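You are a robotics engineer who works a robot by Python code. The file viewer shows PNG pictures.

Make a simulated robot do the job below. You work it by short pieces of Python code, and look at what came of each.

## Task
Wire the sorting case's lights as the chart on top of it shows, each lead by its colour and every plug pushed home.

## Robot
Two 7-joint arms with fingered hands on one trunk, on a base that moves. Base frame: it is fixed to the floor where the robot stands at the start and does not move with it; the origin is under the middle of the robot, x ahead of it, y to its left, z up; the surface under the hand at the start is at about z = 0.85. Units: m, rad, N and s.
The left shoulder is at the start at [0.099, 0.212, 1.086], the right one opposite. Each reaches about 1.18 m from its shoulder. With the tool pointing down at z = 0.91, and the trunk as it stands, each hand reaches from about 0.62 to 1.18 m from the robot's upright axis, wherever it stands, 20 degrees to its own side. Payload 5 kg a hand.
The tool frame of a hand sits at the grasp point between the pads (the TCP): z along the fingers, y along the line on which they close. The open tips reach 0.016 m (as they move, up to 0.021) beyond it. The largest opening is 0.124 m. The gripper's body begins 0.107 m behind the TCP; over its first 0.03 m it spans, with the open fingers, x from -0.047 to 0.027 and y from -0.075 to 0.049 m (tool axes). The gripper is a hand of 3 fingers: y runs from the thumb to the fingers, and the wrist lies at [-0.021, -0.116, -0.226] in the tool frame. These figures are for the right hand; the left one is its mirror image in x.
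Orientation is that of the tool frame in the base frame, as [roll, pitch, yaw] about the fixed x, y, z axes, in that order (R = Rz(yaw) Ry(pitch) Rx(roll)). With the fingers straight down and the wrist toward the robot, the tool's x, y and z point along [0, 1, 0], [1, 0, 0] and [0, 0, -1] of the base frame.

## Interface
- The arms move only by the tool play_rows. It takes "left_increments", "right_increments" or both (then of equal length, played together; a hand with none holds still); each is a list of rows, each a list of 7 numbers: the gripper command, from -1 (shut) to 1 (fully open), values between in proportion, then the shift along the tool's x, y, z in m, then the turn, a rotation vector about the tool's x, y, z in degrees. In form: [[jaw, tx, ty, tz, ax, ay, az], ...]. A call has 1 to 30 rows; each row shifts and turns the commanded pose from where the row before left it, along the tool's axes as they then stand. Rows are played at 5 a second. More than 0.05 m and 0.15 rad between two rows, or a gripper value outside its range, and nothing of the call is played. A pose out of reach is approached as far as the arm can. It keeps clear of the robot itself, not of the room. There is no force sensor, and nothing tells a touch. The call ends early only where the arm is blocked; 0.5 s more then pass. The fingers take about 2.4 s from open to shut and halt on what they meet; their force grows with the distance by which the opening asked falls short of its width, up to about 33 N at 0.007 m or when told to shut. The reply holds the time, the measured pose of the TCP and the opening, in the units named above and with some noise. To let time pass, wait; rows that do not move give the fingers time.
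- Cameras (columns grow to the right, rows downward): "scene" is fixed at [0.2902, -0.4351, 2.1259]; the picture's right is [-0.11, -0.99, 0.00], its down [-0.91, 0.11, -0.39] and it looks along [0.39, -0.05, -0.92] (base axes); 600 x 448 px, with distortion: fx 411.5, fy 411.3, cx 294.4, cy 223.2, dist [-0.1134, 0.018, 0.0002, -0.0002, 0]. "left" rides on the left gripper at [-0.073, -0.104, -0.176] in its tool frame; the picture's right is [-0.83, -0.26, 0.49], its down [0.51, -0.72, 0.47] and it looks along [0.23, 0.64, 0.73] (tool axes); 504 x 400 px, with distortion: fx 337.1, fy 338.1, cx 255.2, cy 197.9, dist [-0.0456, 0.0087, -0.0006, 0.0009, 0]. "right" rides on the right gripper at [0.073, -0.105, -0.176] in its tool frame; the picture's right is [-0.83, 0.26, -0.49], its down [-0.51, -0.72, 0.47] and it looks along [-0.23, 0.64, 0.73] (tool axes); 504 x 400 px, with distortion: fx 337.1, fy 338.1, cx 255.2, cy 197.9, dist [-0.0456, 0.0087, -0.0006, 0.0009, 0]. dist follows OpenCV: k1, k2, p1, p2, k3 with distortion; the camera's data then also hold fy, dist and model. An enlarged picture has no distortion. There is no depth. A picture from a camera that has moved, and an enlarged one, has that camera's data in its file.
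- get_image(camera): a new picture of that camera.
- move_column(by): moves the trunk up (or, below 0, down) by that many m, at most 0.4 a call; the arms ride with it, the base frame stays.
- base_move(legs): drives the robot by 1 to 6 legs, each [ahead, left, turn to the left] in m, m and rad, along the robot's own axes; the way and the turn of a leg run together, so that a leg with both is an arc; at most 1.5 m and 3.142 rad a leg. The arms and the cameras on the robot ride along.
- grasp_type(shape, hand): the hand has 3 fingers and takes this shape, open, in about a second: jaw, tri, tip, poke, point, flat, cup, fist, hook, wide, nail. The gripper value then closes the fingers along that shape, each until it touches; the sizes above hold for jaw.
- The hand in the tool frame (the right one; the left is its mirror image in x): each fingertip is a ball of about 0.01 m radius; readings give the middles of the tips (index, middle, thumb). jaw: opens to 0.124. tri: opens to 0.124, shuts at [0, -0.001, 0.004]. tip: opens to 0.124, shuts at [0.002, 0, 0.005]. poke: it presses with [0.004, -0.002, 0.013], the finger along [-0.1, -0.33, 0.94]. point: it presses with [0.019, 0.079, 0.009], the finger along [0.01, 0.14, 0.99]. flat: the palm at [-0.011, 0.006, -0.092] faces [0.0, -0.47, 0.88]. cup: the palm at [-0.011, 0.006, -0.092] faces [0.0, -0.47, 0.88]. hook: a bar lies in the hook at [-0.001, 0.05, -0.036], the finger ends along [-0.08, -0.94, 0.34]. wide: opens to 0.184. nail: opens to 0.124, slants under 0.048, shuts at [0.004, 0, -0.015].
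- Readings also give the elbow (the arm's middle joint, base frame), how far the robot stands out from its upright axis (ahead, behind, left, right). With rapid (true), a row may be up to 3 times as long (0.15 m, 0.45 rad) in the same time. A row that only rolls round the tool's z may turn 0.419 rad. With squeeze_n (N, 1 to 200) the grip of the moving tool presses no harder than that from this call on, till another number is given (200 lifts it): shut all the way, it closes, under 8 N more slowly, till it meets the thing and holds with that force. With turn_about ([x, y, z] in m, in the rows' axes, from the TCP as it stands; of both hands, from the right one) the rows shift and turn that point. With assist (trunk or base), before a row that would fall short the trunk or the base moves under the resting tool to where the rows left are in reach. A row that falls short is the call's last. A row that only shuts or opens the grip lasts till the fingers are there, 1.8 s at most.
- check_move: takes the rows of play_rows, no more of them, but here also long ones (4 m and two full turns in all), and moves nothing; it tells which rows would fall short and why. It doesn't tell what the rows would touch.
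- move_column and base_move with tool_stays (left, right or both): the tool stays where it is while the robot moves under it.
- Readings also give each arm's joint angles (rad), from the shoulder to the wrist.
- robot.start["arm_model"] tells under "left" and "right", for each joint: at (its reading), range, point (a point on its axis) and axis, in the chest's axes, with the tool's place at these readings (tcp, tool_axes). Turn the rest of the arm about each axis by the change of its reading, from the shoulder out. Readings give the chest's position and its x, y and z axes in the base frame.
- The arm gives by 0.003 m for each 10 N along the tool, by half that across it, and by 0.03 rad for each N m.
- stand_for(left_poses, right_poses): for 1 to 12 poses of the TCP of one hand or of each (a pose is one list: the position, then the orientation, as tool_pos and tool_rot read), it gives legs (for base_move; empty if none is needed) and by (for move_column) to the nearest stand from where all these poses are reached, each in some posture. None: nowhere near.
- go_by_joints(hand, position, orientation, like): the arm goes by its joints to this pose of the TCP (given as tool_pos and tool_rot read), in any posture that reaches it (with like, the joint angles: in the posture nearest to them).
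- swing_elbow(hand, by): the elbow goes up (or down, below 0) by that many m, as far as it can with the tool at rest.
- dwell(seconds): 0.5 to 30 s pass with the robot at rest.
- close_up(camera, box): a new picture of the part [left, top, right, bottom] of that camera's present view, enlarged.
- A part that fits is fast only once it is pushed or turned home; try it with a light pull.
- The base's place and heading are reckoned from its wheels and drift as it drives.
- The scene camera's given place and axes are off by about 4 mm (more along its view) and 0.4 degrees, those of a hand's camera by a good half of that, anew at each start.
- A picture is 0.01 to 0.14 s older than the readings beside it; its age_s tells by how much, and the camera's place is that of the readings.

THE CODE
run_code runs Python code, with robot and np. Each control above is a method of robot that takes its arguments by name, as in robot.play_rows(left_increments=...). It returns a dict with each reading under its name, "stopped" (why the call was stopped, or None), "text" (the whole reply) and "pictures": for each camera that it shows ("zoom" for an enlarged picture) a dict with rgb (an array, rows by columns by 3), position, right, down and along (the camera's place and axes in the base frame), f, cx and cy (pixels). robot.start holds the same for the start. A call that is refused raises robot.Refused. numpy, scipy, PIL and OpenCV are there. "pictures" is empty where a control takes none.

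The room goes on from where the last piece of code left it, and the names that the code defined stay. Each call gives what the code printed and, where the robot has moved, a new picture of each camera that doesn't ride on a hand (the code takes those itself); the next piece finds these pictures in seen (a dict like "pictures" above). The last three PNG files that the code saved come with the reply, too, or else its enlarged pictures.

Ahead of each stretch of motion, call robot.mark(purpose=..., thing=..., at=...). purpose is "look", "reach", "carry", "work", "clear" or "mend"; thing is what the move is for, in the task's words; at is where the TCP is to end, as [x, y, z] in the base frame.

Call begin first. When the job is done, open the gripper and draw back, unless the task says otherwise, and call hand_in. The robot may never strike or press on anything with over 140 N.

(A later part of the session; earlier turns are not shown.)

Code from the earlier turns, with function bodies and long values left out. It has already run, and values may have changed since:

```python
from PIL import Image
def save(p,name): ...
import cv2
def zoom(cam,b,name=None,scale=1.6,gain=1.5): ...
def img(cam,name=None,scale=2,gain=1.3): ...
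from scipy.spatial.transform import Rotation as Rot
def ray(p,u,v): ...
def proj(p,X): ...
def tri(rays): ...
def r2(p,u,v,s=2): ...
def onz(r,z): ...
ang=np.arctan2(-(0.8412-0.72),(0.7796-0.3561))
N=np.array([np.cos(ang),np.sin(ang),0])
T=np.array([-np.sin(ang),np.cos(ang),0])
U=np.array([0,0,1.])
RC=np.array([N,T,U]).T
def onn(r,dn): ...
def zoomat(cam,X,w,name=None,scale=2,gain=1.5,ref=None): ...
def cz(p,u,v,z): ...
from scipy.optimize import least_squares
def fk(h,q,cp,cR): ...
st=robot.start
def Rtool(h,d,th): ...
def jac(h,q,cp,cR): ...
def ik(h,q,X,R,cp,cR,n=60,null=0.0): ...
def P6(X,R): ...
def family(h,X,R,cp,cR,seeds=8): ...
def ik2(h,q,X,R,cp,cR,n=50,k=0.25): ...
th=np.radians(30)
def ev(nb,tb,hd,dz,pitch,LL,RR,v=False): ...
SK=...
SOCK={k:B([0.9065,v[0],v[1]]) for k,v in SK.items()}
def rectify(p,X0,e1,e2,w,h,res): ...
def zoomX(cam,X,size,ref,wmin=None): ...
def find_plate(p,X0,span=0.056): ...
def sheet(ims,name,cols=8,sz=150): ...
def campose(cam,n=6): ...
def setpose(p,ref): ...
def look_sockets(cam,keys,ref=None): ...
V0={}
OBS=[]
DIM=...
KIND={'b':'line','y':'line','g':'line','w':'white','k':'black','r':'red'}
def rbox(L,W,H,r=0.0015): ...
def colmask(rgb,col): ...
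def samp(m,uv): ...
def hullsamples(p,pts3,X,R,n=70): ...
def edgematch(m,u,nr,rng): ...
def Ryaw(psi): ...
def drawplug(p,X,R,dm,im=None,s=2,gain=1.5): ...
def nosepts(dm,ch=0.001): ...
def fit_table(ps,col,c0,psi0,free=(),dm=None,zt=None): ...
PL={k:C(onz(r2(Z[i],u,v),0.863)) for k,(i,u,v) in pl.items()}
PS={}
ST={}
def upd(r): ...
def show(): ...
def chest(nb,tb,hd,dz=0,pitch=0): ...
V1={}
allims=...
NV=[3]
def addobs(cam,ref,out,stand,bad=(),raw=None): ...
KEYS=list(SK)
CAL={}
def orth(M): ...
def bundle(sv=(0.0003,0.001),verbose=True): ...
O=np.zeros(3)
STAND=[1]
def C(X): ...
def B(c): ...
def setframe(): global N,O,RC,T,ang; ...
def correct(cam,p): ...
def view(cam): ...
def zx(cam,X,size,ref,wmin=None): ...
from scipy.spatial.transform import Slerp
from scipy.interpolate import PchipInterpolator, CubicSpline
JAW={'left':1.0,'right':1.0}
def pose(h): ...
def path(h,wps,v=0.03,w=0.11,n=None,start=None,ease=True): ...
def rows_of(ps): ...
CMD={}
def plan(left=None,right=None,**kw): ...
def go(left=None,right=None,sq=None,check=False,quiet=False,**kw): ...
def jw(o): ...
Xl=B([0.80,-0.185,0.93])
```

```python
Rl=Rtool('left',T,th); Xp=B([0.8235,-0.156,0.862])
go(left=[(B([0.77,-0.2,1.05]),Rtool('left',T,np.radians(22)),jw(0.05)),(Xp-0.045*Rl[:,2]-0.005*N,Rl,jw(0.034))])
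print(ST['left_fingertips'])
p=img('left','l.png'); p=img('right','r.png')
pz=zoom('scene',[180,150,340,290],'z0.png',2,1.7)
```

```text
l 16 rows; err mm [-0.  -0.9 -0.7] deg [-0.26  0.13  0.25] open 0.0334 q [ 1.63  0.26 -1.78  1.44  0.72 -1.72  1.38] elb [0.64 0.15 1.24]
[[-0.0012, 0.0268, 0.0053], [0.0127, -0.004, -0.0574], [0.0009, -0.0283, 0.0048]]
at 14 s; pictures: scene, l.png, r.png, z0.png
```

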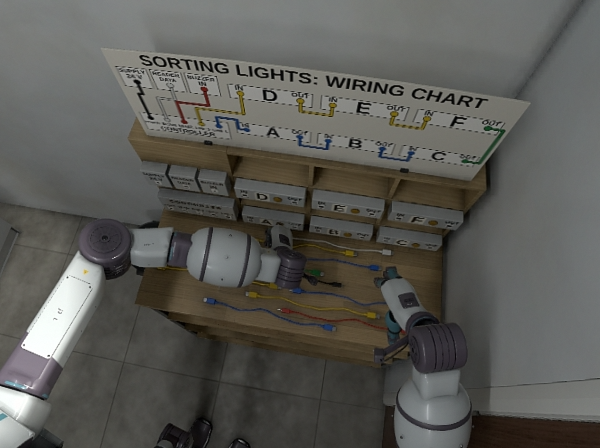

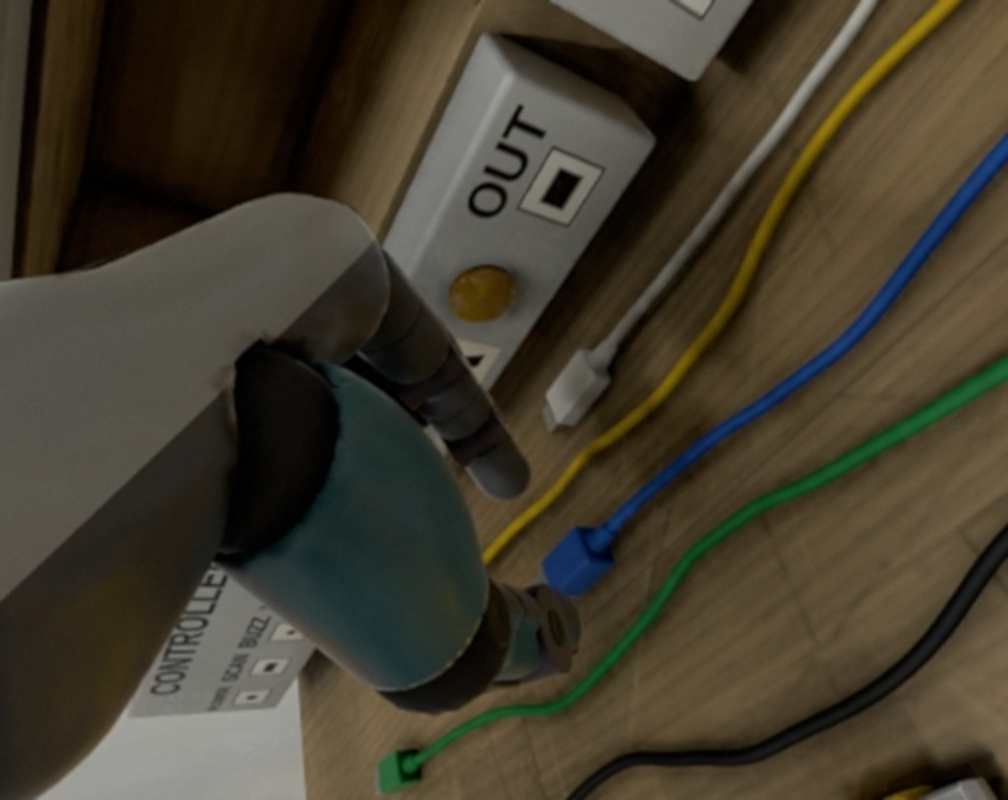

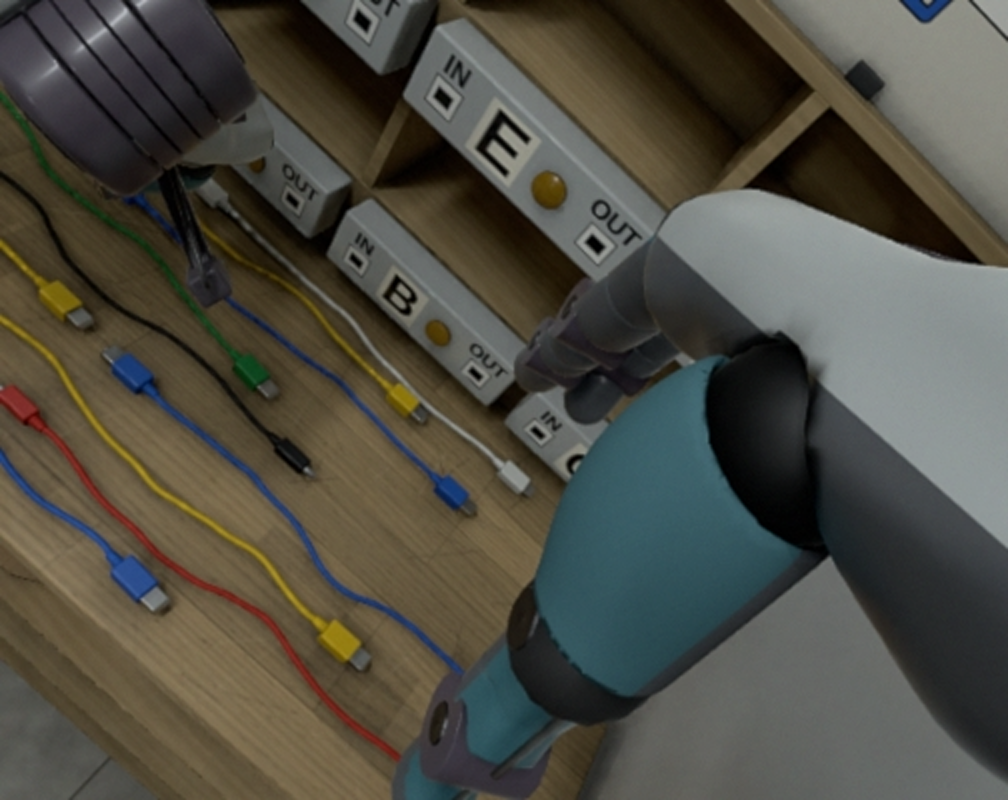

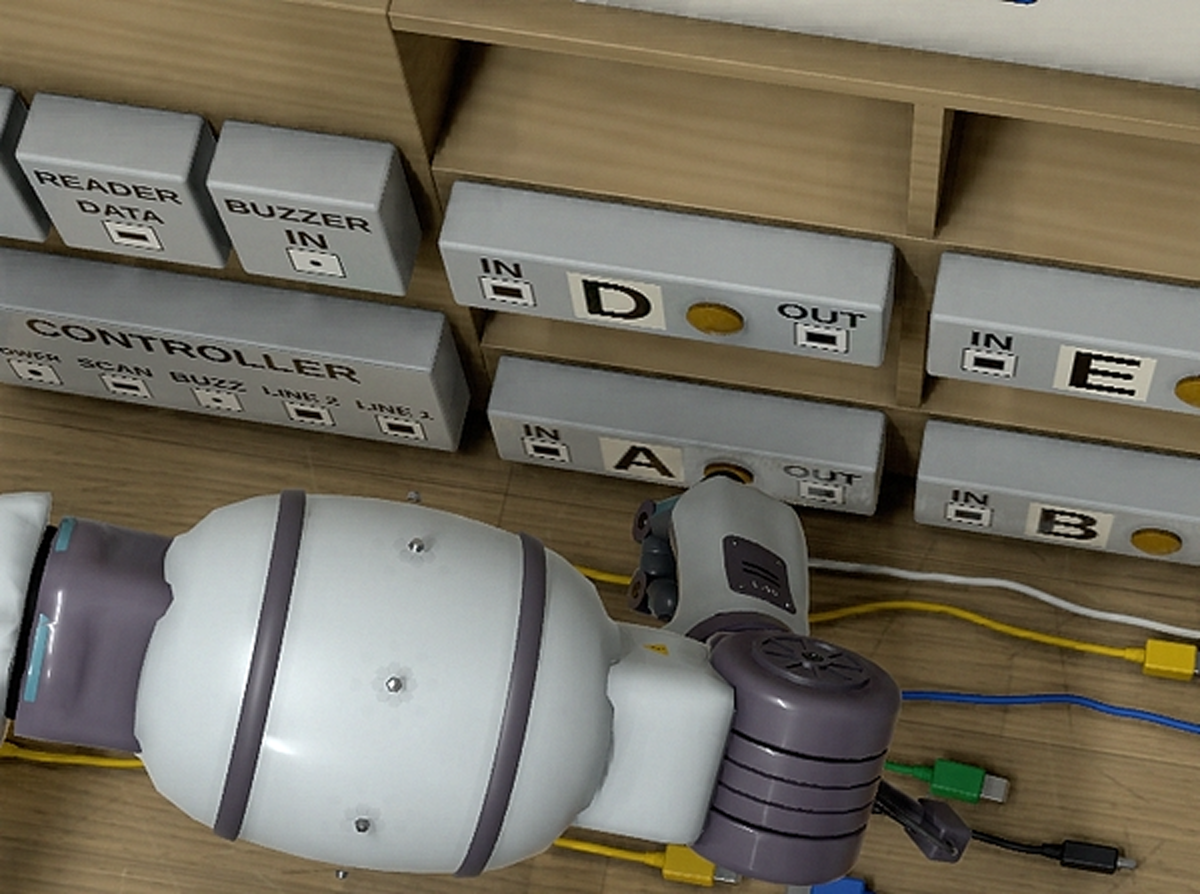

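```python
def survey(cam,keys=None,name=None,bad=(),add=True,pr=True):
    ref=view(cam); _,out,ims=look_sockets(cam,keys or KEYS,ref)
    if pr:
        for k,(X,wh,s) in out.items(): print('  ',cam,k,((X-SOCK[k])@RC*1e3)[1:].round(2),(np.array(wh)*1e3).round(1),round(s,1))
    if add: addobs(cam,ref,out,STAND[0],bad)
    if name and ims: sheet(ims,name)
    return ims
survey('left',['Aout','Bin','POW','SCAN','BUZZ'],'z0.png')
bundle()
rl=view('left'); rs=view('scene'); rr=view('right')
for k in ('b1R','y1R','kR','gR','y3R'):
    ps=[zx('right',B(PL[k]),0.06,rr),zx('scene',B(PL[k]),0.07,rs)]
    X,R,d,x,q=fit_table(ps,k[0],PS[k][:2],PS[k][2],free=('L','W','H','z')); print(k,x,q)
```

```text
left Aout [-0.92 -2.35] [22.7 20.7] 14.1
   left POW [-3.24 -2.54] [22.4 20.7] 6.4
   left SCAN [-3.19 -2.41] [22.4 20.7] 7.9
   left BUZZ [-2.72 -1.05] [22.2 17.9] 0.7
rms 0.36 n 59 zz [0.8962 1.0764] +- 0.96
S [-1.4525 -3.343  14.2025] +- [1.8  1.49 2.13]
cams [[ 2.96 -3.67  2.97 -2.2  -1.94 -1.86]
 [-2.63 -0.45  0.42 -0.51 -3.38 -0.24]
 [-0.76 -0.43  1.58  1.41  2.63 -1.63]]
sd [1.04 1.49 0.87 1.26 1.09 1.6  1.46 1.1  1.11 1.56 1.24 1.6 ]
views rms [0.11 0.11 0.25 0.3  0.54 0.68]
b1R [ 0.8239 -0.5291 -1.5669  0.0258  0.0157  0.0137  0.8503] (127, np.float64(0.03759968318314659))
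y1R [ 0.8601 -0.4443 -1.5685  0.0259  0.0174  0.0119  0.8499] (127, np.float64(0.1002495272921275))
kR [ 0.7501 -0.4164 -1.5732  0.0275  0.0121  0.011   0.8498] (114, np.float64(0.04285808431737234))
gR [ 0.7779 -0.3458 -1.6494  0.026   0.0166  0.0127  0.8499] (114, np.float64(0.08632891968264814))
y3R [ 0.6706 -0.5348 -1.5817  0.0259  0.0172  0.011   0.8492] (126, np.float64(0.09902251706611745))
at 14 s; pictures: z0.png
```

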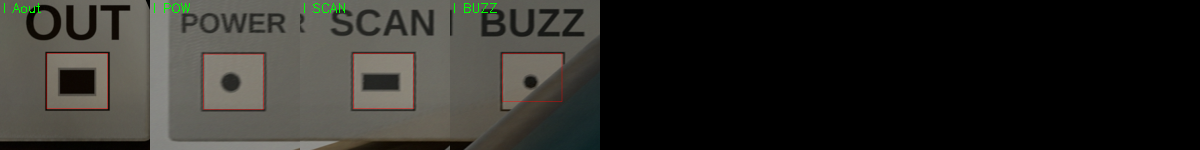

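```python
ZT=0.850
def saveim(im,name): Image.fromarray(im).save(name)
p=zx('left',B([0.824,-0.156,0.857]),0.05,rl)
X,R,d,x,q=fit_table([p],'b',PS['b1L'][:2],PS['b1L'][2]); print(x,q)
saveim(drawplug(p,X,R,d,gain=2.2),'z0.png')
X,R,d,x,q=fit_table([p],'b',PS['b1L'][:2],PS['b1L'][2],free='WH'); print(x,q)
```

```text
[ 0.8243 -0.1568  1.5709] (60, np.float64(0.10118219484219615))
[ 0.8242 -0.1571  1.5795  0.0154  0.014 ] (60, np.float64(0.03609894090519058))
at 14 s; pictures: z0.png
```

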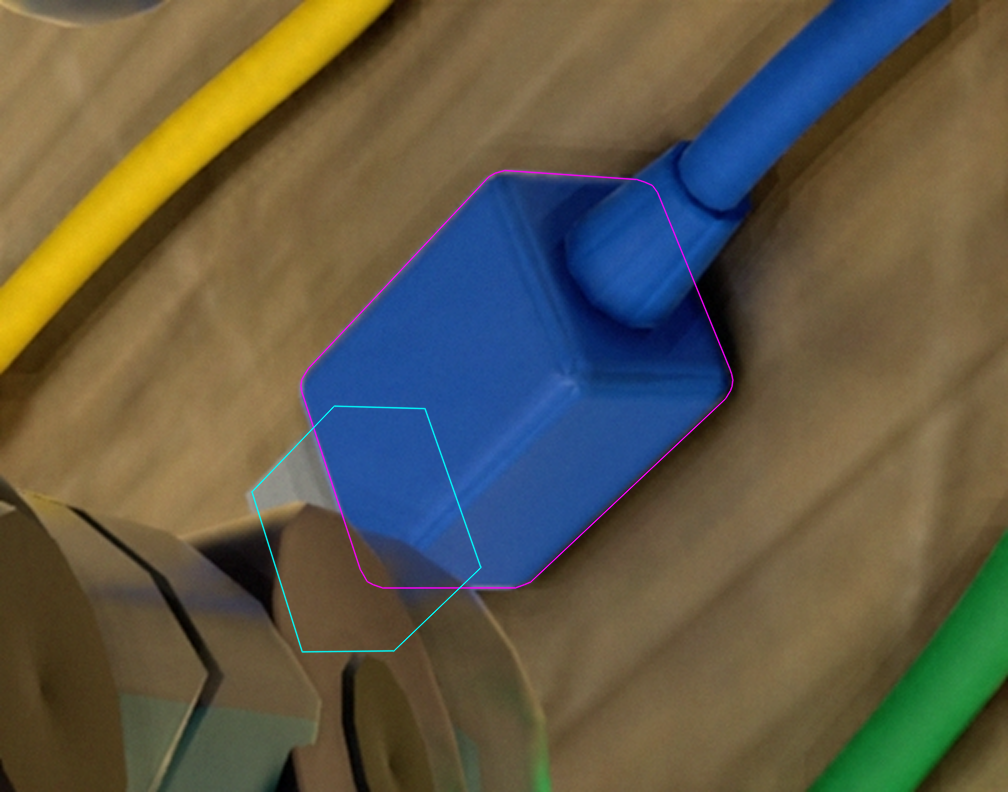

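```python
DIM['line'].update(L=0.0258,W=0.0155,H=0.014)
PIN={'left':np.array([0,-0.0007,0.005]),'right':np.array([0,-0.0007,0.005])}
def grasp_pose(h,x,th,back=0.002,zb=0.8603):
    d=Ryaw(x[2])[:,0]; R=Rtool(h,d,th); Xb=B([x[0],x[1],zb])-back*d
    return Xb-R@PIN[h],R
xL=np.array([0.8242,-0.157,1.575])
Xg,Rg=grasp_pose('left',xL,th)
go(left=[(Xg+0.012*U-0.003*T,Rg,jw(0.027)),(Xg,Rg,jw(0.027))],v=0.012)
def tips(h):
    X,R=pose(h); return np.array([C(X+R@np.array(f)) for f in ST[h+'_fingertips']])
print(tips('left'))
rl=view('left'); p=zx('left',B([0.824,-0.156,0.857]),0.07,rl)
X,R,d,x,q=fit_table([p],'b',xL[:2],xL[2]); print(x,q)
saveim(drawplug(p,X,R,d,gain=2.2),'z0.png')
```

```text
l 5 rows; err mm [-0.4  1.2  1.7] deg [ 0.31 -0.33 -0.16] open 0.0276 q [ 1.6   0.28 -1.82  1.42  0.69 -1.67  1.39] elb [0.64 0.15 1.22]
[[ 0.8454 -0.1598  0.8619]
 [ 0.8188 -0.1783  0.9222]
 [ 0.8006 -0.1589  0.8635]]
[ 0.8244 -0.1565  1.5725] (46, np.float64(0.04291587823226187))
at 15 s; pictures: scene, z0.png
```

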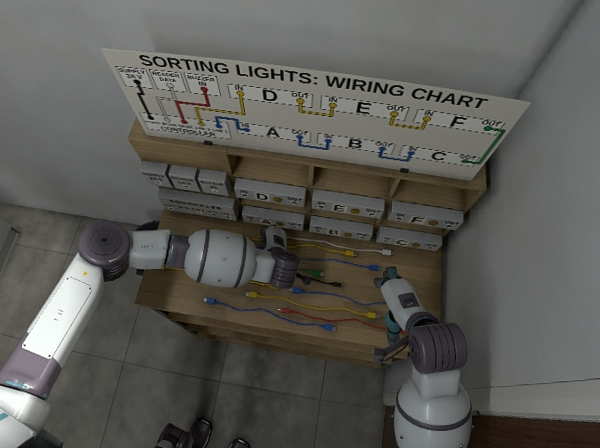

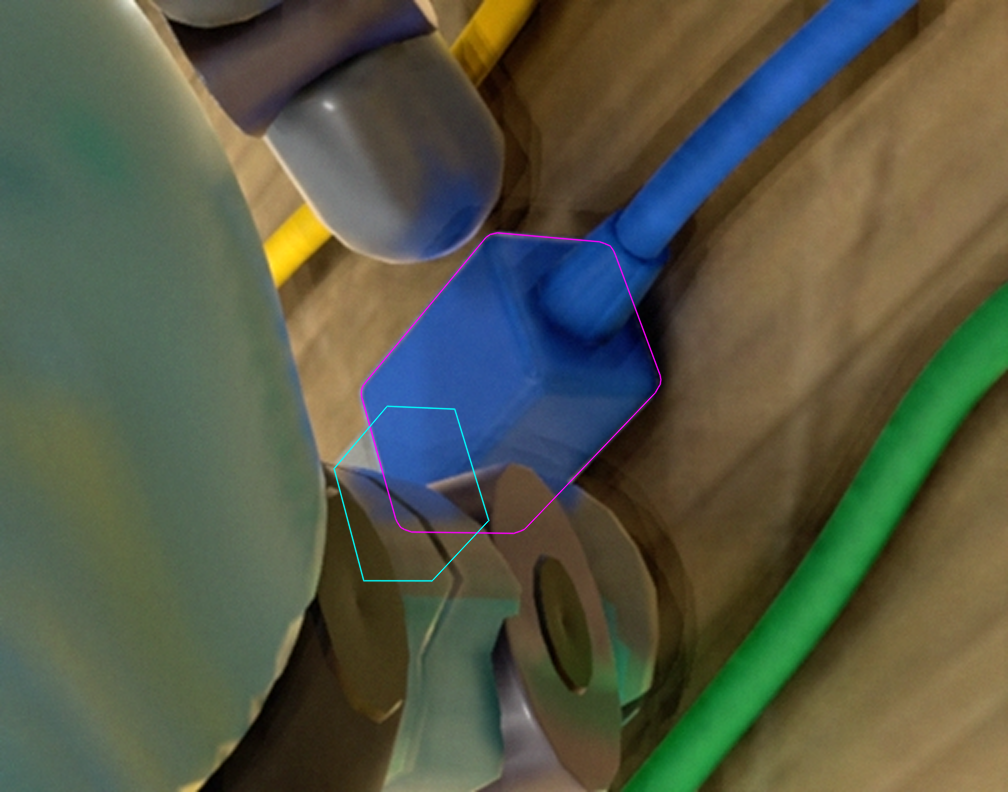

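```python
print(ST['left_fingertips'],ST['left_opening'],ST['left_tool_pos'],ST['left_tool_rot'])
CAMT={}
def campose_tcp(h,raw):
    M=orth(np.array([raw['right'],raw['down'],raw['along']])); return np.array(raw['position']),M
X,R=pose('left'); pc,M=campose_tcp('left',rl['raw']); print(R.T@(pc-X)); print(M@R)
go(left=[(Xg,Rg,None)],v=0.012); print(tips('left'))
r=upd(robot.play_rows(left_increments=[[-1,0,0,0,0,0,0]]*2)); JAW['left']=-1
print(ST['t'],ST['left_fingertips'],ST['left_opening'],C(ST['left_tool_pos'])-C(Xg)); print(tips('left'))
rl=view('left'); p=zx('left',B([0.824,-0.156,0.857]),0.07,rl)
X,R,d,x,q=fit_table([p],'b',xL[:2],xL[2]); print(x,q)
saveim(drawplug(p,X,R,d,gain=2.2),'z0.png')
X,R=pose('left'); pc,M=campose_tcp('left',rl['raw']); print(R.T@(pc-X)); print(M@R)
```

```text
[[-0.0019, 0.0208, 0.0041], [0.0127, -0.0054, -0.0574], [-0.0002, -0.0239, 0.003]] 0.0276 [0.7525, -0.3736, 0.8663] [3.135, -0.529, 1.311]
[-0.0729 -0.1044 -0.1762]
[[-0.8298 -0.261   0.4932]
 [ 0.5069 -0.7221  0.4708]
 [ 0.2332  0.6407  0.7315]]
l 1 rows; err mm [ 1.2 -0.9  0.9] deg [-0.09 -0.33 -0.04] open 0.0295 q [ 1.6   0.28 -1.81  1.41  0.69 -1.67  1.39] elb [0.64 0.15 1.22]
[[ 0.8499 -0.1615  0.8606]
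 [ 0.8223 -0.1796  0.922 ]
 [ 0.8023 -0.1612  0.8627]]
18.3 [[-0.0024, 0.017, 0.006], [0.0118, -0.0046, -0.0659], [0.0011, -0.0123, 0.0026]] 0.0098 [ 0.0023 -0.0005  0.0034]
[[ 0.8442 -0.161   0.8617]
 [ 0.8223 -0.1847  0.931 ]
 [ 0.8149 -0.1598  0.8662]]
[ 0.8321 -0.1602  1.598 ] (12, np.float64(0.25265120058164414))
[-0.0719 -0.1053 -0.1759]
[[-0.8309 -0.2615  0.4911]
 [ 0.5059 -0.7225  0.4712]
 [ 0.2316  0.64    0.7327]]
at 18 s; pictures: scene, z0.png
```

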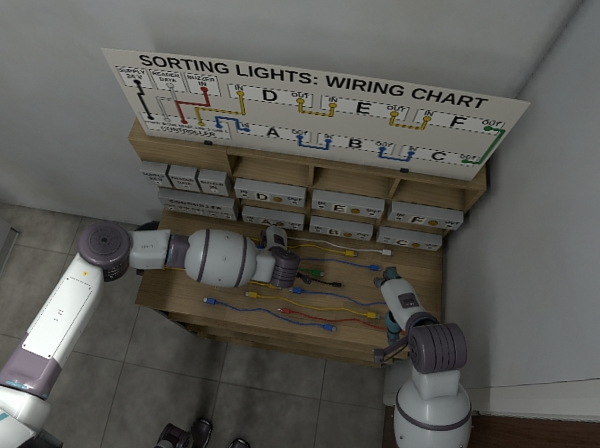

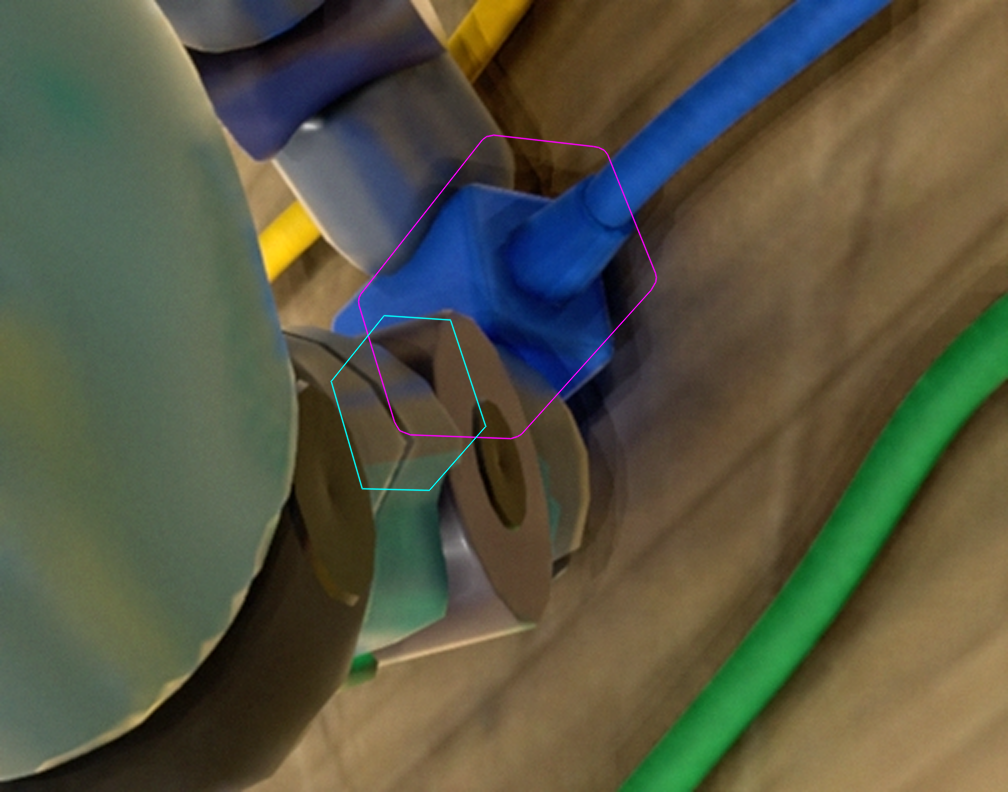

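```python
p=zx('left',B([0.829,-0.16,0.858]),0.045,rl)
im=cv2.resize(np.clip(255*(np.asarray(p['rgb'])/255.*2.0)**0.8,0,255).astype(np.uint8),None,fx=2,fy=2,interpolation=cv2.INTER_CUBIC)
for c_ in tips('left')[[0,2]]:
    Xc=B(c_); u=proj(p,Xc)*2+.5; rad=0.01*p['f']*2/((Xc-p['position'])@p['along']); cv2.circle(im,tuple(np.round(u).astype(int)),int(rad),(0,255,0),1)
saveim(im,'z0.png')
rr=view('right'); pr_=zx('right',B([0.829,-0.16,0.858]),0.09,rr); saveim(cv2.resize(np.clip(pr_['rgb']*2.0,0,255).astype(np.uint8),None,fx=1.5,fy=1.5),'z1.png')
```

```text
at 18 s; pictures: z0.png, z1.png
```

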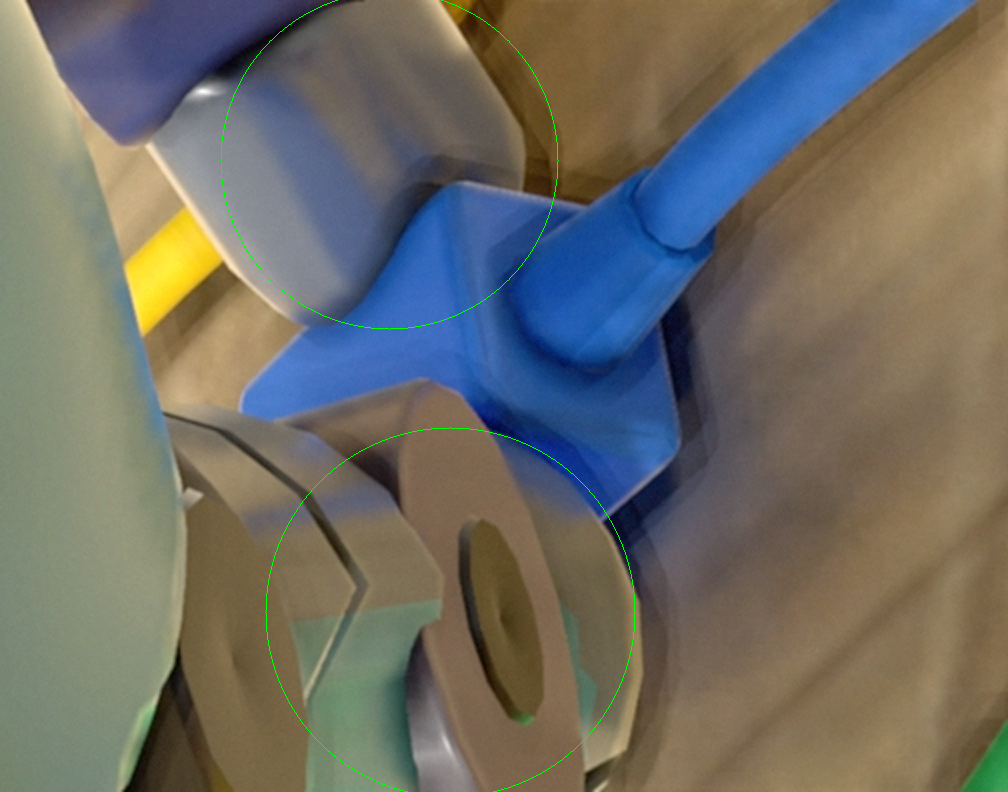

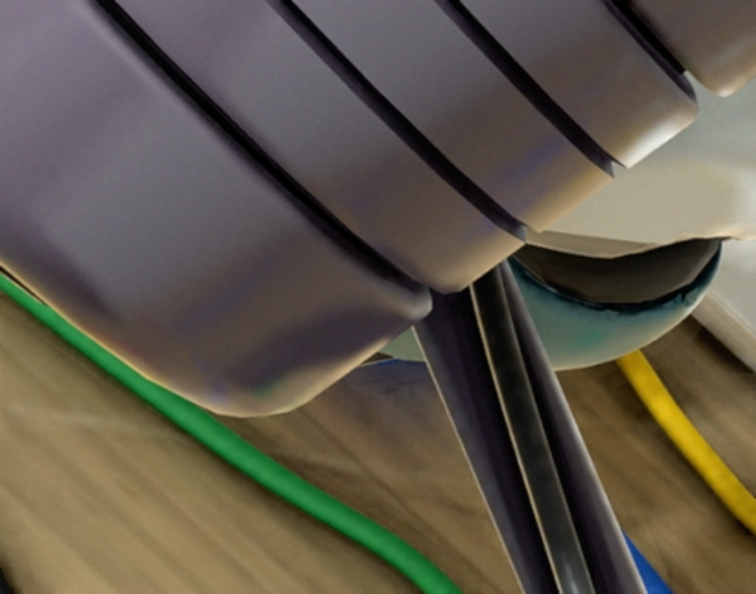

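```python
def reliefpts(dm):
    a_=np.linspace(0,2*np.pi,20,endpoint=False); cs=np.c_[np.cos(a_),np.sin(a_)]; x0=-dm['L']/2
    return np.vstack([np.c_[np.full(20,x),cs*r] for x,r in((x0,dm.get('r0',0.0039)),(x0-dm.get('rl',0.009),dm.get('r1',0.0027)))])
def inside(p,pts,uv,marg):
    hh=cv2.convexHull(proj(p,pts).astype(np.float32))
    return np.array([cv2.pointPolygonTest(hh,(float(a_),float(b_)),True)>-marg for a_,b_ in uv])
def fit6(ps,col,X,R,prior=(0.004,0.25),rngs=(2.5,2,1.5,1,0.7,0.5,0.4),dm=None,excl=None,relief=True):
    dm=dm or DIM[KIND[col]]; X0,R0=X.copy(),R.copy(); ms=[colmask(p['rgb'],col) for p in ps]
    body=rbox(dm['L'],dm['W'],dm['H']); rel=reliefpts(dm); x=np.zeros(6)
    un=lambda x:(X0+R0@x[:3],R0@Rot.from_rotvec(x[3:]).as_matrix())
    for rg in rngs:
        X,R=un(x); data=[]
        for i,(p,m) in enumerate(zip(ps,ms)):
            mm=p['f']/((X-p['position'])@p['along'])/1000
            for pts,oth,n_ in ((body,rel,160),(rel,body,50))[:2 if relief else 1]:
                m3,u,nr=hullsamples(p,pts,X,R,n_); tg=edgematch(m,u,nr,rg*mm+1)
                ok=~np.isnan(tg)&~inside(p,X+oth@R.T,u,0.5*mm)
                if pts is rel: ok&=(m3[:,0]>rel[:,0].min()+0.0005)
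                if excl and excl[i] is not None: ok&=~excl[i](u)
                if ok.any(): data.append((p,m3[ok],u[ok]+nr[ok]*tg[ok,None],nr[ok],mm))
        sg=max(0.06,rg*0.15)
        def res(x):
            X,R=un(x)
            return np.concatenate([((proj(p,X+m3@R.T)-tu)*nr).sum(1)/mm/sg for p,m3,tu,nr,mm in data]+[x[:3]/prior[0],x[3:]/prior[1]])
        so=least_squares(res,x,loss='cauchy',x_scale=[.001]*3+[.05]*3); x=so.x
    X,R=un(x); sd=np.sqrt(np.diag(np.linalg.inv(so.jac.T@so.jac)))
    return X,R,dict(n=int((np.abs(so.fun)<2).sum()),med=round(float(np.median(np.abs(so.fun))*sg),3),sd=np.r_[sd[:3]*1e3,np.degrees(sd[3:])].round(2)),data
def draw6(p,X,R,dm,data=None,s=2,gain=2.0):
    im=cv2.resize(np.clip(255*(np.asarray(p['rgb'])/255.*gain)**0.8,0,255).astype(np.uint8),None,fx=s,fy=s,interpolation=cv2.INTER_CUBIC)
    drawplug(p,X,R,dm,im,s)
    hh=cv2.convexHull(((proj(p,X+reliefpts(dm)@R.T)+.5)*s-.5).astype(np.float32)); cv2.polylines(im,[np.round(hh*8).astype(np.int32)],True,(255,128,0),1,cv2.LINE_AA,3)
    for d_ in data or []:
        if d_[0] is p:
            for u in d_[2]: cv2.circle(im,tuple(np.round((u+.5)*s-.5).astype(int)),1,(0,255,0),-1)
    return im
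def rpy(R): return np.degrees(Rot.from_matrix(RC.T@R).as_euler('xyz')).round(1)
dm=DIM['line']; hw=np.array([dm['L'],dm['W'],dm['H']])/2-0.0005
def pnp(p,pts,uvs,X0,R0,s=2,prior=(0.004,0.4)):
    uvs=(np.array(uvs)+.5)/s-.5
    f=lambda x:np.r_[(proj(p,X0+x[:3]+np.array(pts)@(R0@Rot.from_rotvec(x[3:]).as_matrix()).T)-uvs).ravel()/2,x[:3]/prior[0],x[3:]/prior[1]]
    x=least_squares(f,np.zeros(6),x_scale=[.001]*3+[.05]*3).x
    return X0+x[:3],R0@Rot.from_rotvec(x[3:]).as_matrix()
X,R=pnp(p,[hw*[-1,-1,1],hw*[-1,1,-1],hw*[1,-1,1],hw*[-1,1,1]],[(455,182),(681,450),(240,402),(483,385)],B([0.829,-0.157,0.858]),Ryaw(np.pi/2))
print(C(X),rpy(R))
X,R,q,data=fit6([p],'b',X,R,rngs=(1,0.7,0.5,0.4)); print(C(X),rpy(R),q)
saveim(draw6(p,X,R,dm,data),'z0.png')
```

```text
[ 0.8303 -0.1546  0.8581] [11.5 -2.5 88.4]
[ 0.8291 -0.157   0.8597] [ 6.   1.4 85.5] {'n': 47, 'med': 0.024, 'sd': array([0.43, 0.4 , 0.33, 0.5 , 0.34, 0.3 ])}
at 18 s; pictures: z0.png
```

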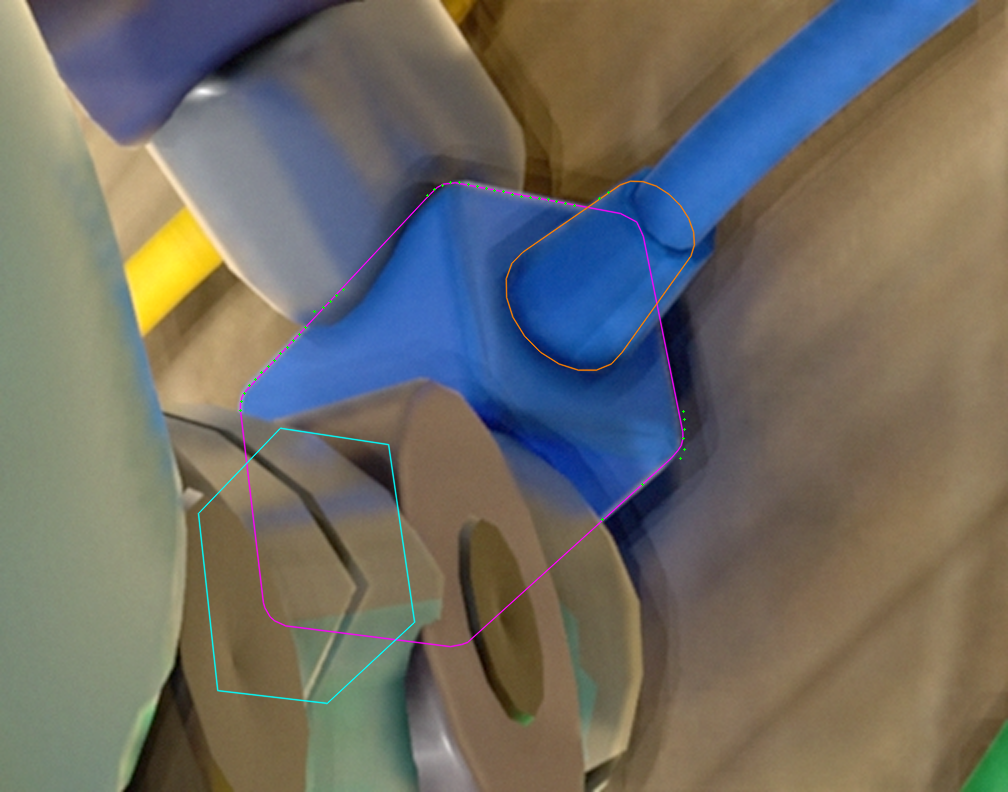

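```python
robot.mark(purpose='reach',thing='blue lead, right plug',at=B([0.824,-0.529,0.865]).tolist())
r=upd(robot.grasp_type(shape='tip',hand='right'))
xR=np.array([0.8239,-0.5291,-1.5669])
XgR,RgR=grasp_pose('right',xR,th)
XL,RL=pose('left')
def Rz_(deg): return Rot.from_euler('z',deg,degrees=True).as_matrix()
go(left=[(XL+0.02*U-0.003*T,RL,-1),(XL+0.04*U-0.012*T-0.005*N,Rz_(-15)@RL,-1)],
   right=[(B([0.75,-0.5,1.03]),Rtool('right',-T,np.radians(20)),jw(0.05)),(XgR+0.03*U+0.012*T,RgR,jw(0.03))])
print(ST['left_fingertips'],ST['right_fingertips'])
rl=view('left'); rr=view('right')
XL2,RL2=pose('left'); Xh=XL2+RL2@(RL.T@(X-XL)); Rh=RL2@RL.T@R
p=zx('left',Xh,0.05,rl)
X2,R2,q,data=fit6([p],'b',Xh,Rh); print(C(X2),rpy(R2),q,'pred',C(Xh),rpy(Rh))
saveim(draw6(p,X2,R2,dm,data),'z0.png')
p2=zx('right',B([xR[0],xR[1],0.857]),0.06,rr)
X_,R_,d,x,q=fit_table([p2],'b',xR[:2],xR[2]); print(x,q); saveim(drawplug(p2,X_,R_,d,gain=2.0,s=1.5),'z1.png')
```

```text
l 16 rows; err mm [-1.1 -1.  -3.4] deg [-0.12  0.66 -0.07] open 0.0102 q [ 1.66  0.34 -1.83  1.56  0.65 -1.56  1.25] elb [0.64 0.18 1.26]
r 16 rows; err mm [-1.5  1.1  2.2] deg [0.09 0.43 0.03] open 0.0285 q [ 0.99  0.52 -0.72  1.49  0.21 -1.24  0.14] elb [ 0.28 -0.52  1.04]
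[[-0.0024, 0.017, 0.006], [0.0119, -0.0035, -0.072], [-0.0015, -0.0143, 0.0031]] [[0.0011, 0.0238, 0.005], [-0.0129, -0.0043, -0.0558], [-0.0001, -0.0267, 0.0044]]
[ 0.8263 -0.1695  0.8922] [ 2.   0.3 75.1] {'n': 57, 'med': 0.031, 'sd': array([0.38, 0.27, 0.27, 0.52, 0.67, 0.62])} pred [ 0.8241 -0.1707  0.8963] [ 6.6  1.8 70.5]
[ 0.8251 -0.5318 -1.5956] (42, np.float64(0.08515186234328836))
at 23 s; pictures: scene, z0.png, z1.png
```

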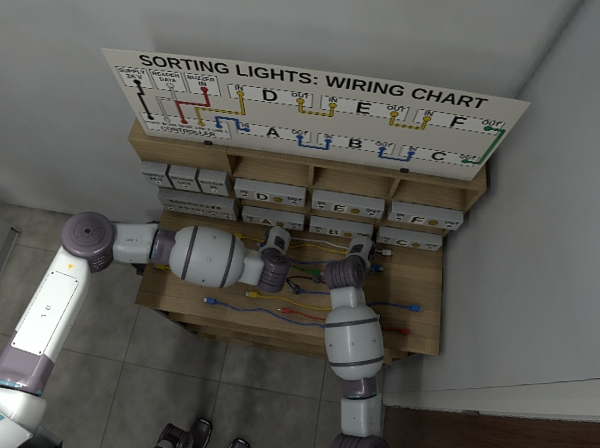

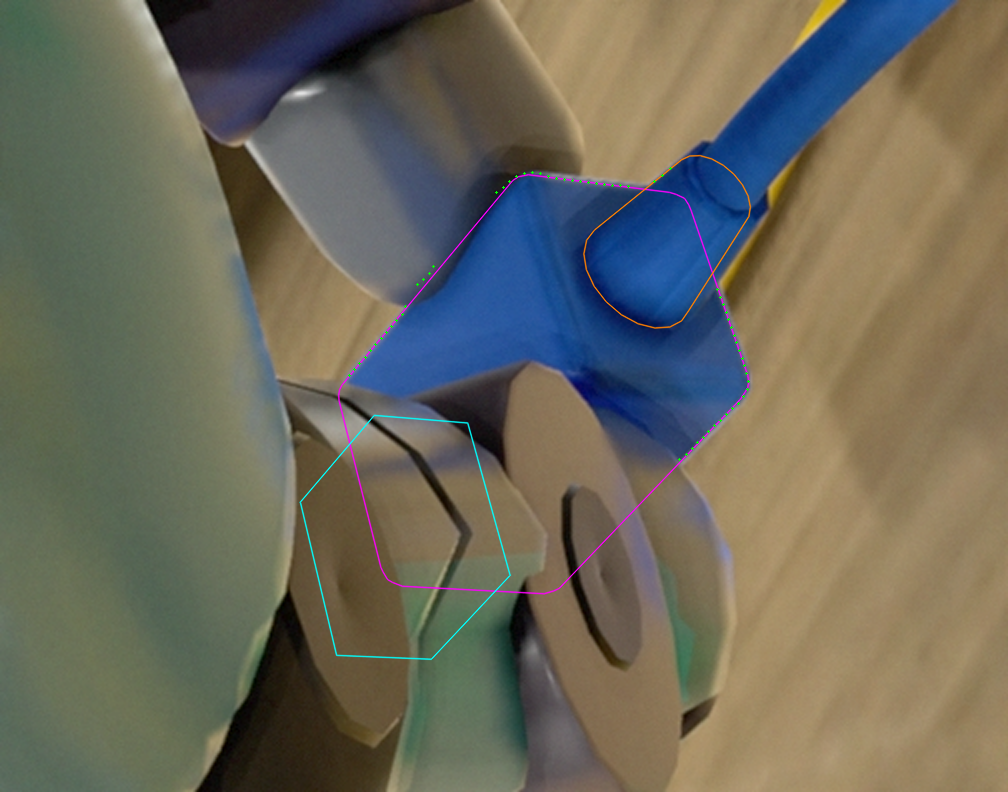

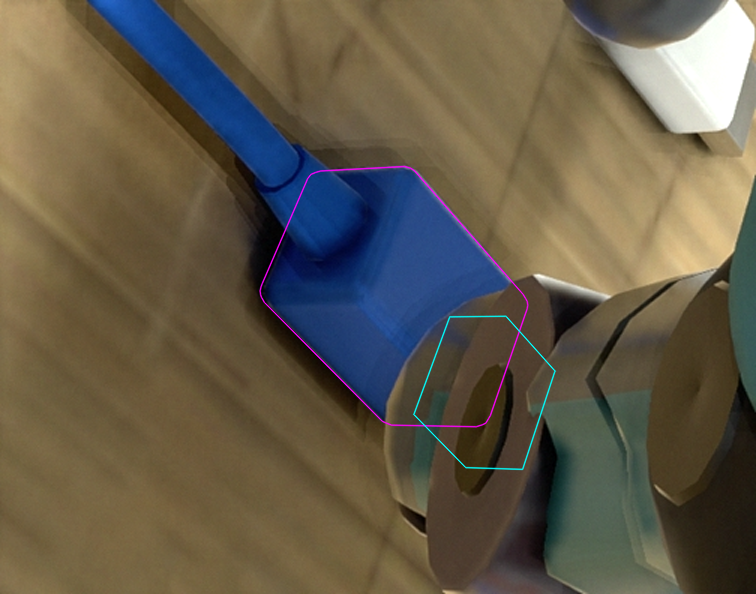

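```python
MNT={'left':[],'right':[]}
def learn_mount(h,raw):
    X,R=pose(h); pc,M=campose_tcp(h,raw); MNT[h].append((R.T@(pc-X),M@R))
for h,rf in(('left',rl),('right',rr)): learn_mount(h,rf['raw'])
for h,rf,rot,pos in(('left',V0['left'][0],st['left_tool_rot'],st['left_tool_pos']),('right',V0['right'][0],st['right_tool_rot'],st['right_tool_pos'])):
    R=Rot.from_euler('xyz',rot).as_matrix(); pc,M=campose_tcp(h,rf); MNT[h].append((R.T@(pc-pos),M@R))
for h in MNT:
    for m in MNT[h]: print(h,m[0],m[1].ravel())
ims=survey('right',['Bin','Bout','Cin','Cout'])+survey('left',['Aout','Ain','L1','L2','BUZZ','SCAN','POW'])
sheet(ims,'z0.png'); bundle()
rr=view('right'); p2=zx('right',B([xR[0],xR[1],0.857]),0.06,rr)
X_,R_,d,xR,q=fit_table([p2],'b',xR[:2],xR[2]); print(xR,q)
```

```text
left [-0.0724 -0.1044 -0.1739] [-0.8308 -0.2604  0.492   0.5059 -0.722   0.472   0.2323  0.641   0.7316]
left [-0.0728 -0.104  -0.177 ] [-0.8309 -0.2606  0.4916  0.5057 -0.7222  0.472   0.232   0.6408  0.7319]
right [ 0.0726 -0.1023 -0.1744] [-0.8314  0.2606 -0.4909 -0.506  -0.7202  0.4747 -0.2298  0.643   0.7306]
right [ 0.0721 -0.1038 -0.1756] [-0.8301  0.2611 -0.4926 -0.5069 -0.7214  0.4718 -0.2322  0.6414  0.7312]
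   right Bout [0.71 0.54] [22.8 20.8] 18.9
   right Cin [  7.64 -13.75] [25.5 22.7] 0.0
   right Cout [-13.84  18.04] [20.2 16.5] 0.0
   left Aout [-0.52  0.22] [22.9 20.9] 15.5
   left Ain [-14.69 -18.54] [21.5 17.9] 0.1
   left L1 [9.51 2.99] [23.6 14.7] 0.1
   left L2 [-0.52 -0.12] [22.8 20.9] 12.2
   left BUZZ [-0.45 -0.17] [22.7 20.9] 10.9
rms 0.35 n 63 zz [0.8958 1.0759] +- 0.66
S [-2.2161 -3.2449 14.8732] +- [1.39 1.22 1.75]
cams [[ 2.83 -2.87  3.97 -2.1  -2.17 -2.32]
 [-2.24  0.4   0.63 -0.83 -3.77 -0.45]
 [-1.46  0.01  1.97  1.86  2.39 -2.04]]
sd [0.73 0.98 0.77 1.17 0.98 1.31 0.93 0.91 0.91 1.33 1.16 1.41]
views rms [0.1  0.14 0.22 0.34 0.41 0.66]
[ 0.8249 -0.5264 -1.5988] (32, np.float64(0.15147745578549282))
at 23 s; pictures: z0.png
```

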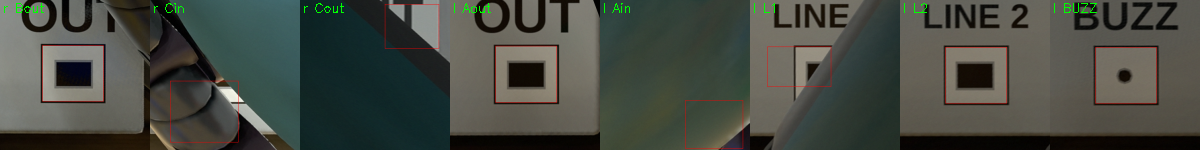

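```python
MP={'left':np.array([-0.0727,-0.1045,-0.1760]),'right':np.array([0.0727,-0.1045,-0.1760])}
MR={'left':orth(np.array([[-0.8306,-0.2609,0.4920],[0.5062,-0.7218,0.4719],[0.2321,0.6410,0.7316]]))}
MR['right']=orth(np.array([[-0.8306,0.2609,-0.4920],[-0.5062,-0.7218,0.4719],[-0.2321,0.6410,0.7316]]))
def pose(h):
    raw=robot.get_image(camera=h)['pictures'][h]; pc,M=campose_tcp(h,raw); R=M.T@MR[h]
    return pc-R@MP[h],R
for h in('left','right'): print(C(pose(h)[0]),C(ST[h+'_tool_pos']))
def coarse(p,col,X,R,dm,axes,rng,step=0.0007,yaws=(0,)):
    m=colmask(p['rgb'],col); mm=p['f']/((X-p['position'])@p['along'])/1000; best=(-1e9,X,R)
    body=rbox(dm['L'],dm['W'],dm['H']); rel=reliefpts(dm)
    g=np.array([[i,j] for i in np.arange(-rng,rng+1e-6,step) for j in np.arange(-rng,rng+1e-6,step)])@np.array(axes)
    du=(proj(p,X+g)-proj(p,X))
    for yw in yaws:
        Rk=Rz_(yw)@R; us=[];ns=[]
        for pts,oth,n_ in((body,rel,80),(rel,body,30)):
            m3,u,nr=hullsamples(p,pts,X,Rk,n_); ok=~inside(p,X+oth@Rk.T,u,0.8*mm)
            if pts is rel: ok&=(m3[:,0]>rel[:,0].min()+0.0005)
            us.append(u[ok]);ns.append(nr[ok])
        u=np.vstack(us);nr=np.vstack(ns); sc=np.zeros(len(du))
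        for i0 in range(0,len(du),200):
            d_=du[i0:i0+200]
            a_=samp(m,(u-nr*0.7*mm)[None]+d_[:,None])>0; b_=samp(m,(u+nr*0.7*mm)[None]+d_[:,None])>0
            sc[i0:i0+200]=(a_&~b_).mean(1)-1.0*b_.mean(1)
        j=np.argmax(sc)
        if sc[j]>best[0]: best=(sc[j],X+g[j],Rk)
    return best
def fit_flat(ps,col,x,rng=0.008,yaws=(-10,-5,0,5,10),dm=None):
    dm=dm or DIM[KIND[col]]; X=B([x[0],x[1],ZT+dm['H']/2]); R=Ryaw(x[2])
    sc,X,R=coarse(ps[0],col,X,R,dm,[N,T],rng,yaws=yaws)
    X,R,q,data=fit6(ps,col,X,R,prior=(np.array([.004,.004,.0002]),np.array([.01,.01,.2])),rngs=(1.5,1,0.7,0.5,0.4),dm=dm)
    q['sc']=round(float(sc),2); d=RC.T@R[:,0]
    return np.r_[C(X)[:2],np.arctan2(d[1],d[0])],X,R,q,data
rs=view('scene'); rl=view('left')
# relief shape from a free plug seen by the right camera
pg=zx('right',B([0.86,-0.4443,0.857]),0.06,rr)
for rl_,r0,r1 in((0.009,0.0039,0.0027),(0.010,0.0040,0.0028),(0.010,0.0043,0.0028)):
    d2=dict(DIM['line'],rl=rl_,r0=r0,r1=r1); x,X,R,q,data=fit_flat([pg],'y',[0.86,-0.4443,-np.pi/2],dm=d2); print(x,q)
DIM['line'].update(rl=0.010,r0=0.004,r1=0.0028); dm=DIM['line']
x,X,R,q,data=fit_flat([pg],'y',[0.86,-0.4443,-np.pi/2]); saveim(draw6(pg,X,R,dm,data),'z0.png')
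p3=zx('scene',B([0.824,-0.53,0.857]),0.07,rs)
for ps in([p2],[p3],[p2,p3]):
    xR,X,R,q,data=fit_flat(ps,'b',[0.824,-0.53,-np.pi/2]); print(xR,q)
saveim(draw6(p2,X,R,dm,data,s=1.5),'z1.png')
```

```text
[ 0.8221 -0.1743  0.9029] [ 0.8217 -0.1755  0.9046]
[ 0.8262 -0.5124  0.8952] [ 0.8235 -0.512   0.8968]
[ 0.8607 -0.4446 -1.5519] {'n': 130, 'med': 0.029, 'sd': array([0.06, 0.11, 0.12, 0.39, 0.28, 0.25]), 'sc': 0.99}
[ 0.8607 -0.4446 -1.5516] {'n': 139, 'med': 0.033, 'sd': array([0.06, 0.11, 0.12, 0.42, 0.28, 0.26]), 'sc': 1.0}
[ 0.8607 -0.4446 -1.5556] {'n': 138, 'med': 0.037, 'sd': array([0.06, 0.11, 0.12, 0.41, 0.29, 0.27]), 'sc': 1.0}
[ 0.8261 -0.5336 -1.5995] {'n': 93, 'med': 0.024, 'sd': array([0.17, 0.12, 0.18, 0.4 , 0.45, 0.32]), 'sc': 0.65}
[ 0.824  -0.5322 -1.581 ] {'n': 86, 'med': 0.074, 'sd': array([0.04, 0.07, 0.21, 0.56, 0.42, 0.26]), 'sc': 0.53}
[ 0.825  -0.5324 -1.5878] {'n': 133, 'med': 0.051, 'sd': array([0.03, 0.03, 0.06, 0.19, 0.4 , 0.21]), 'sc': 0.65}
at 23 s; pictures: z0.png, z1.png
```

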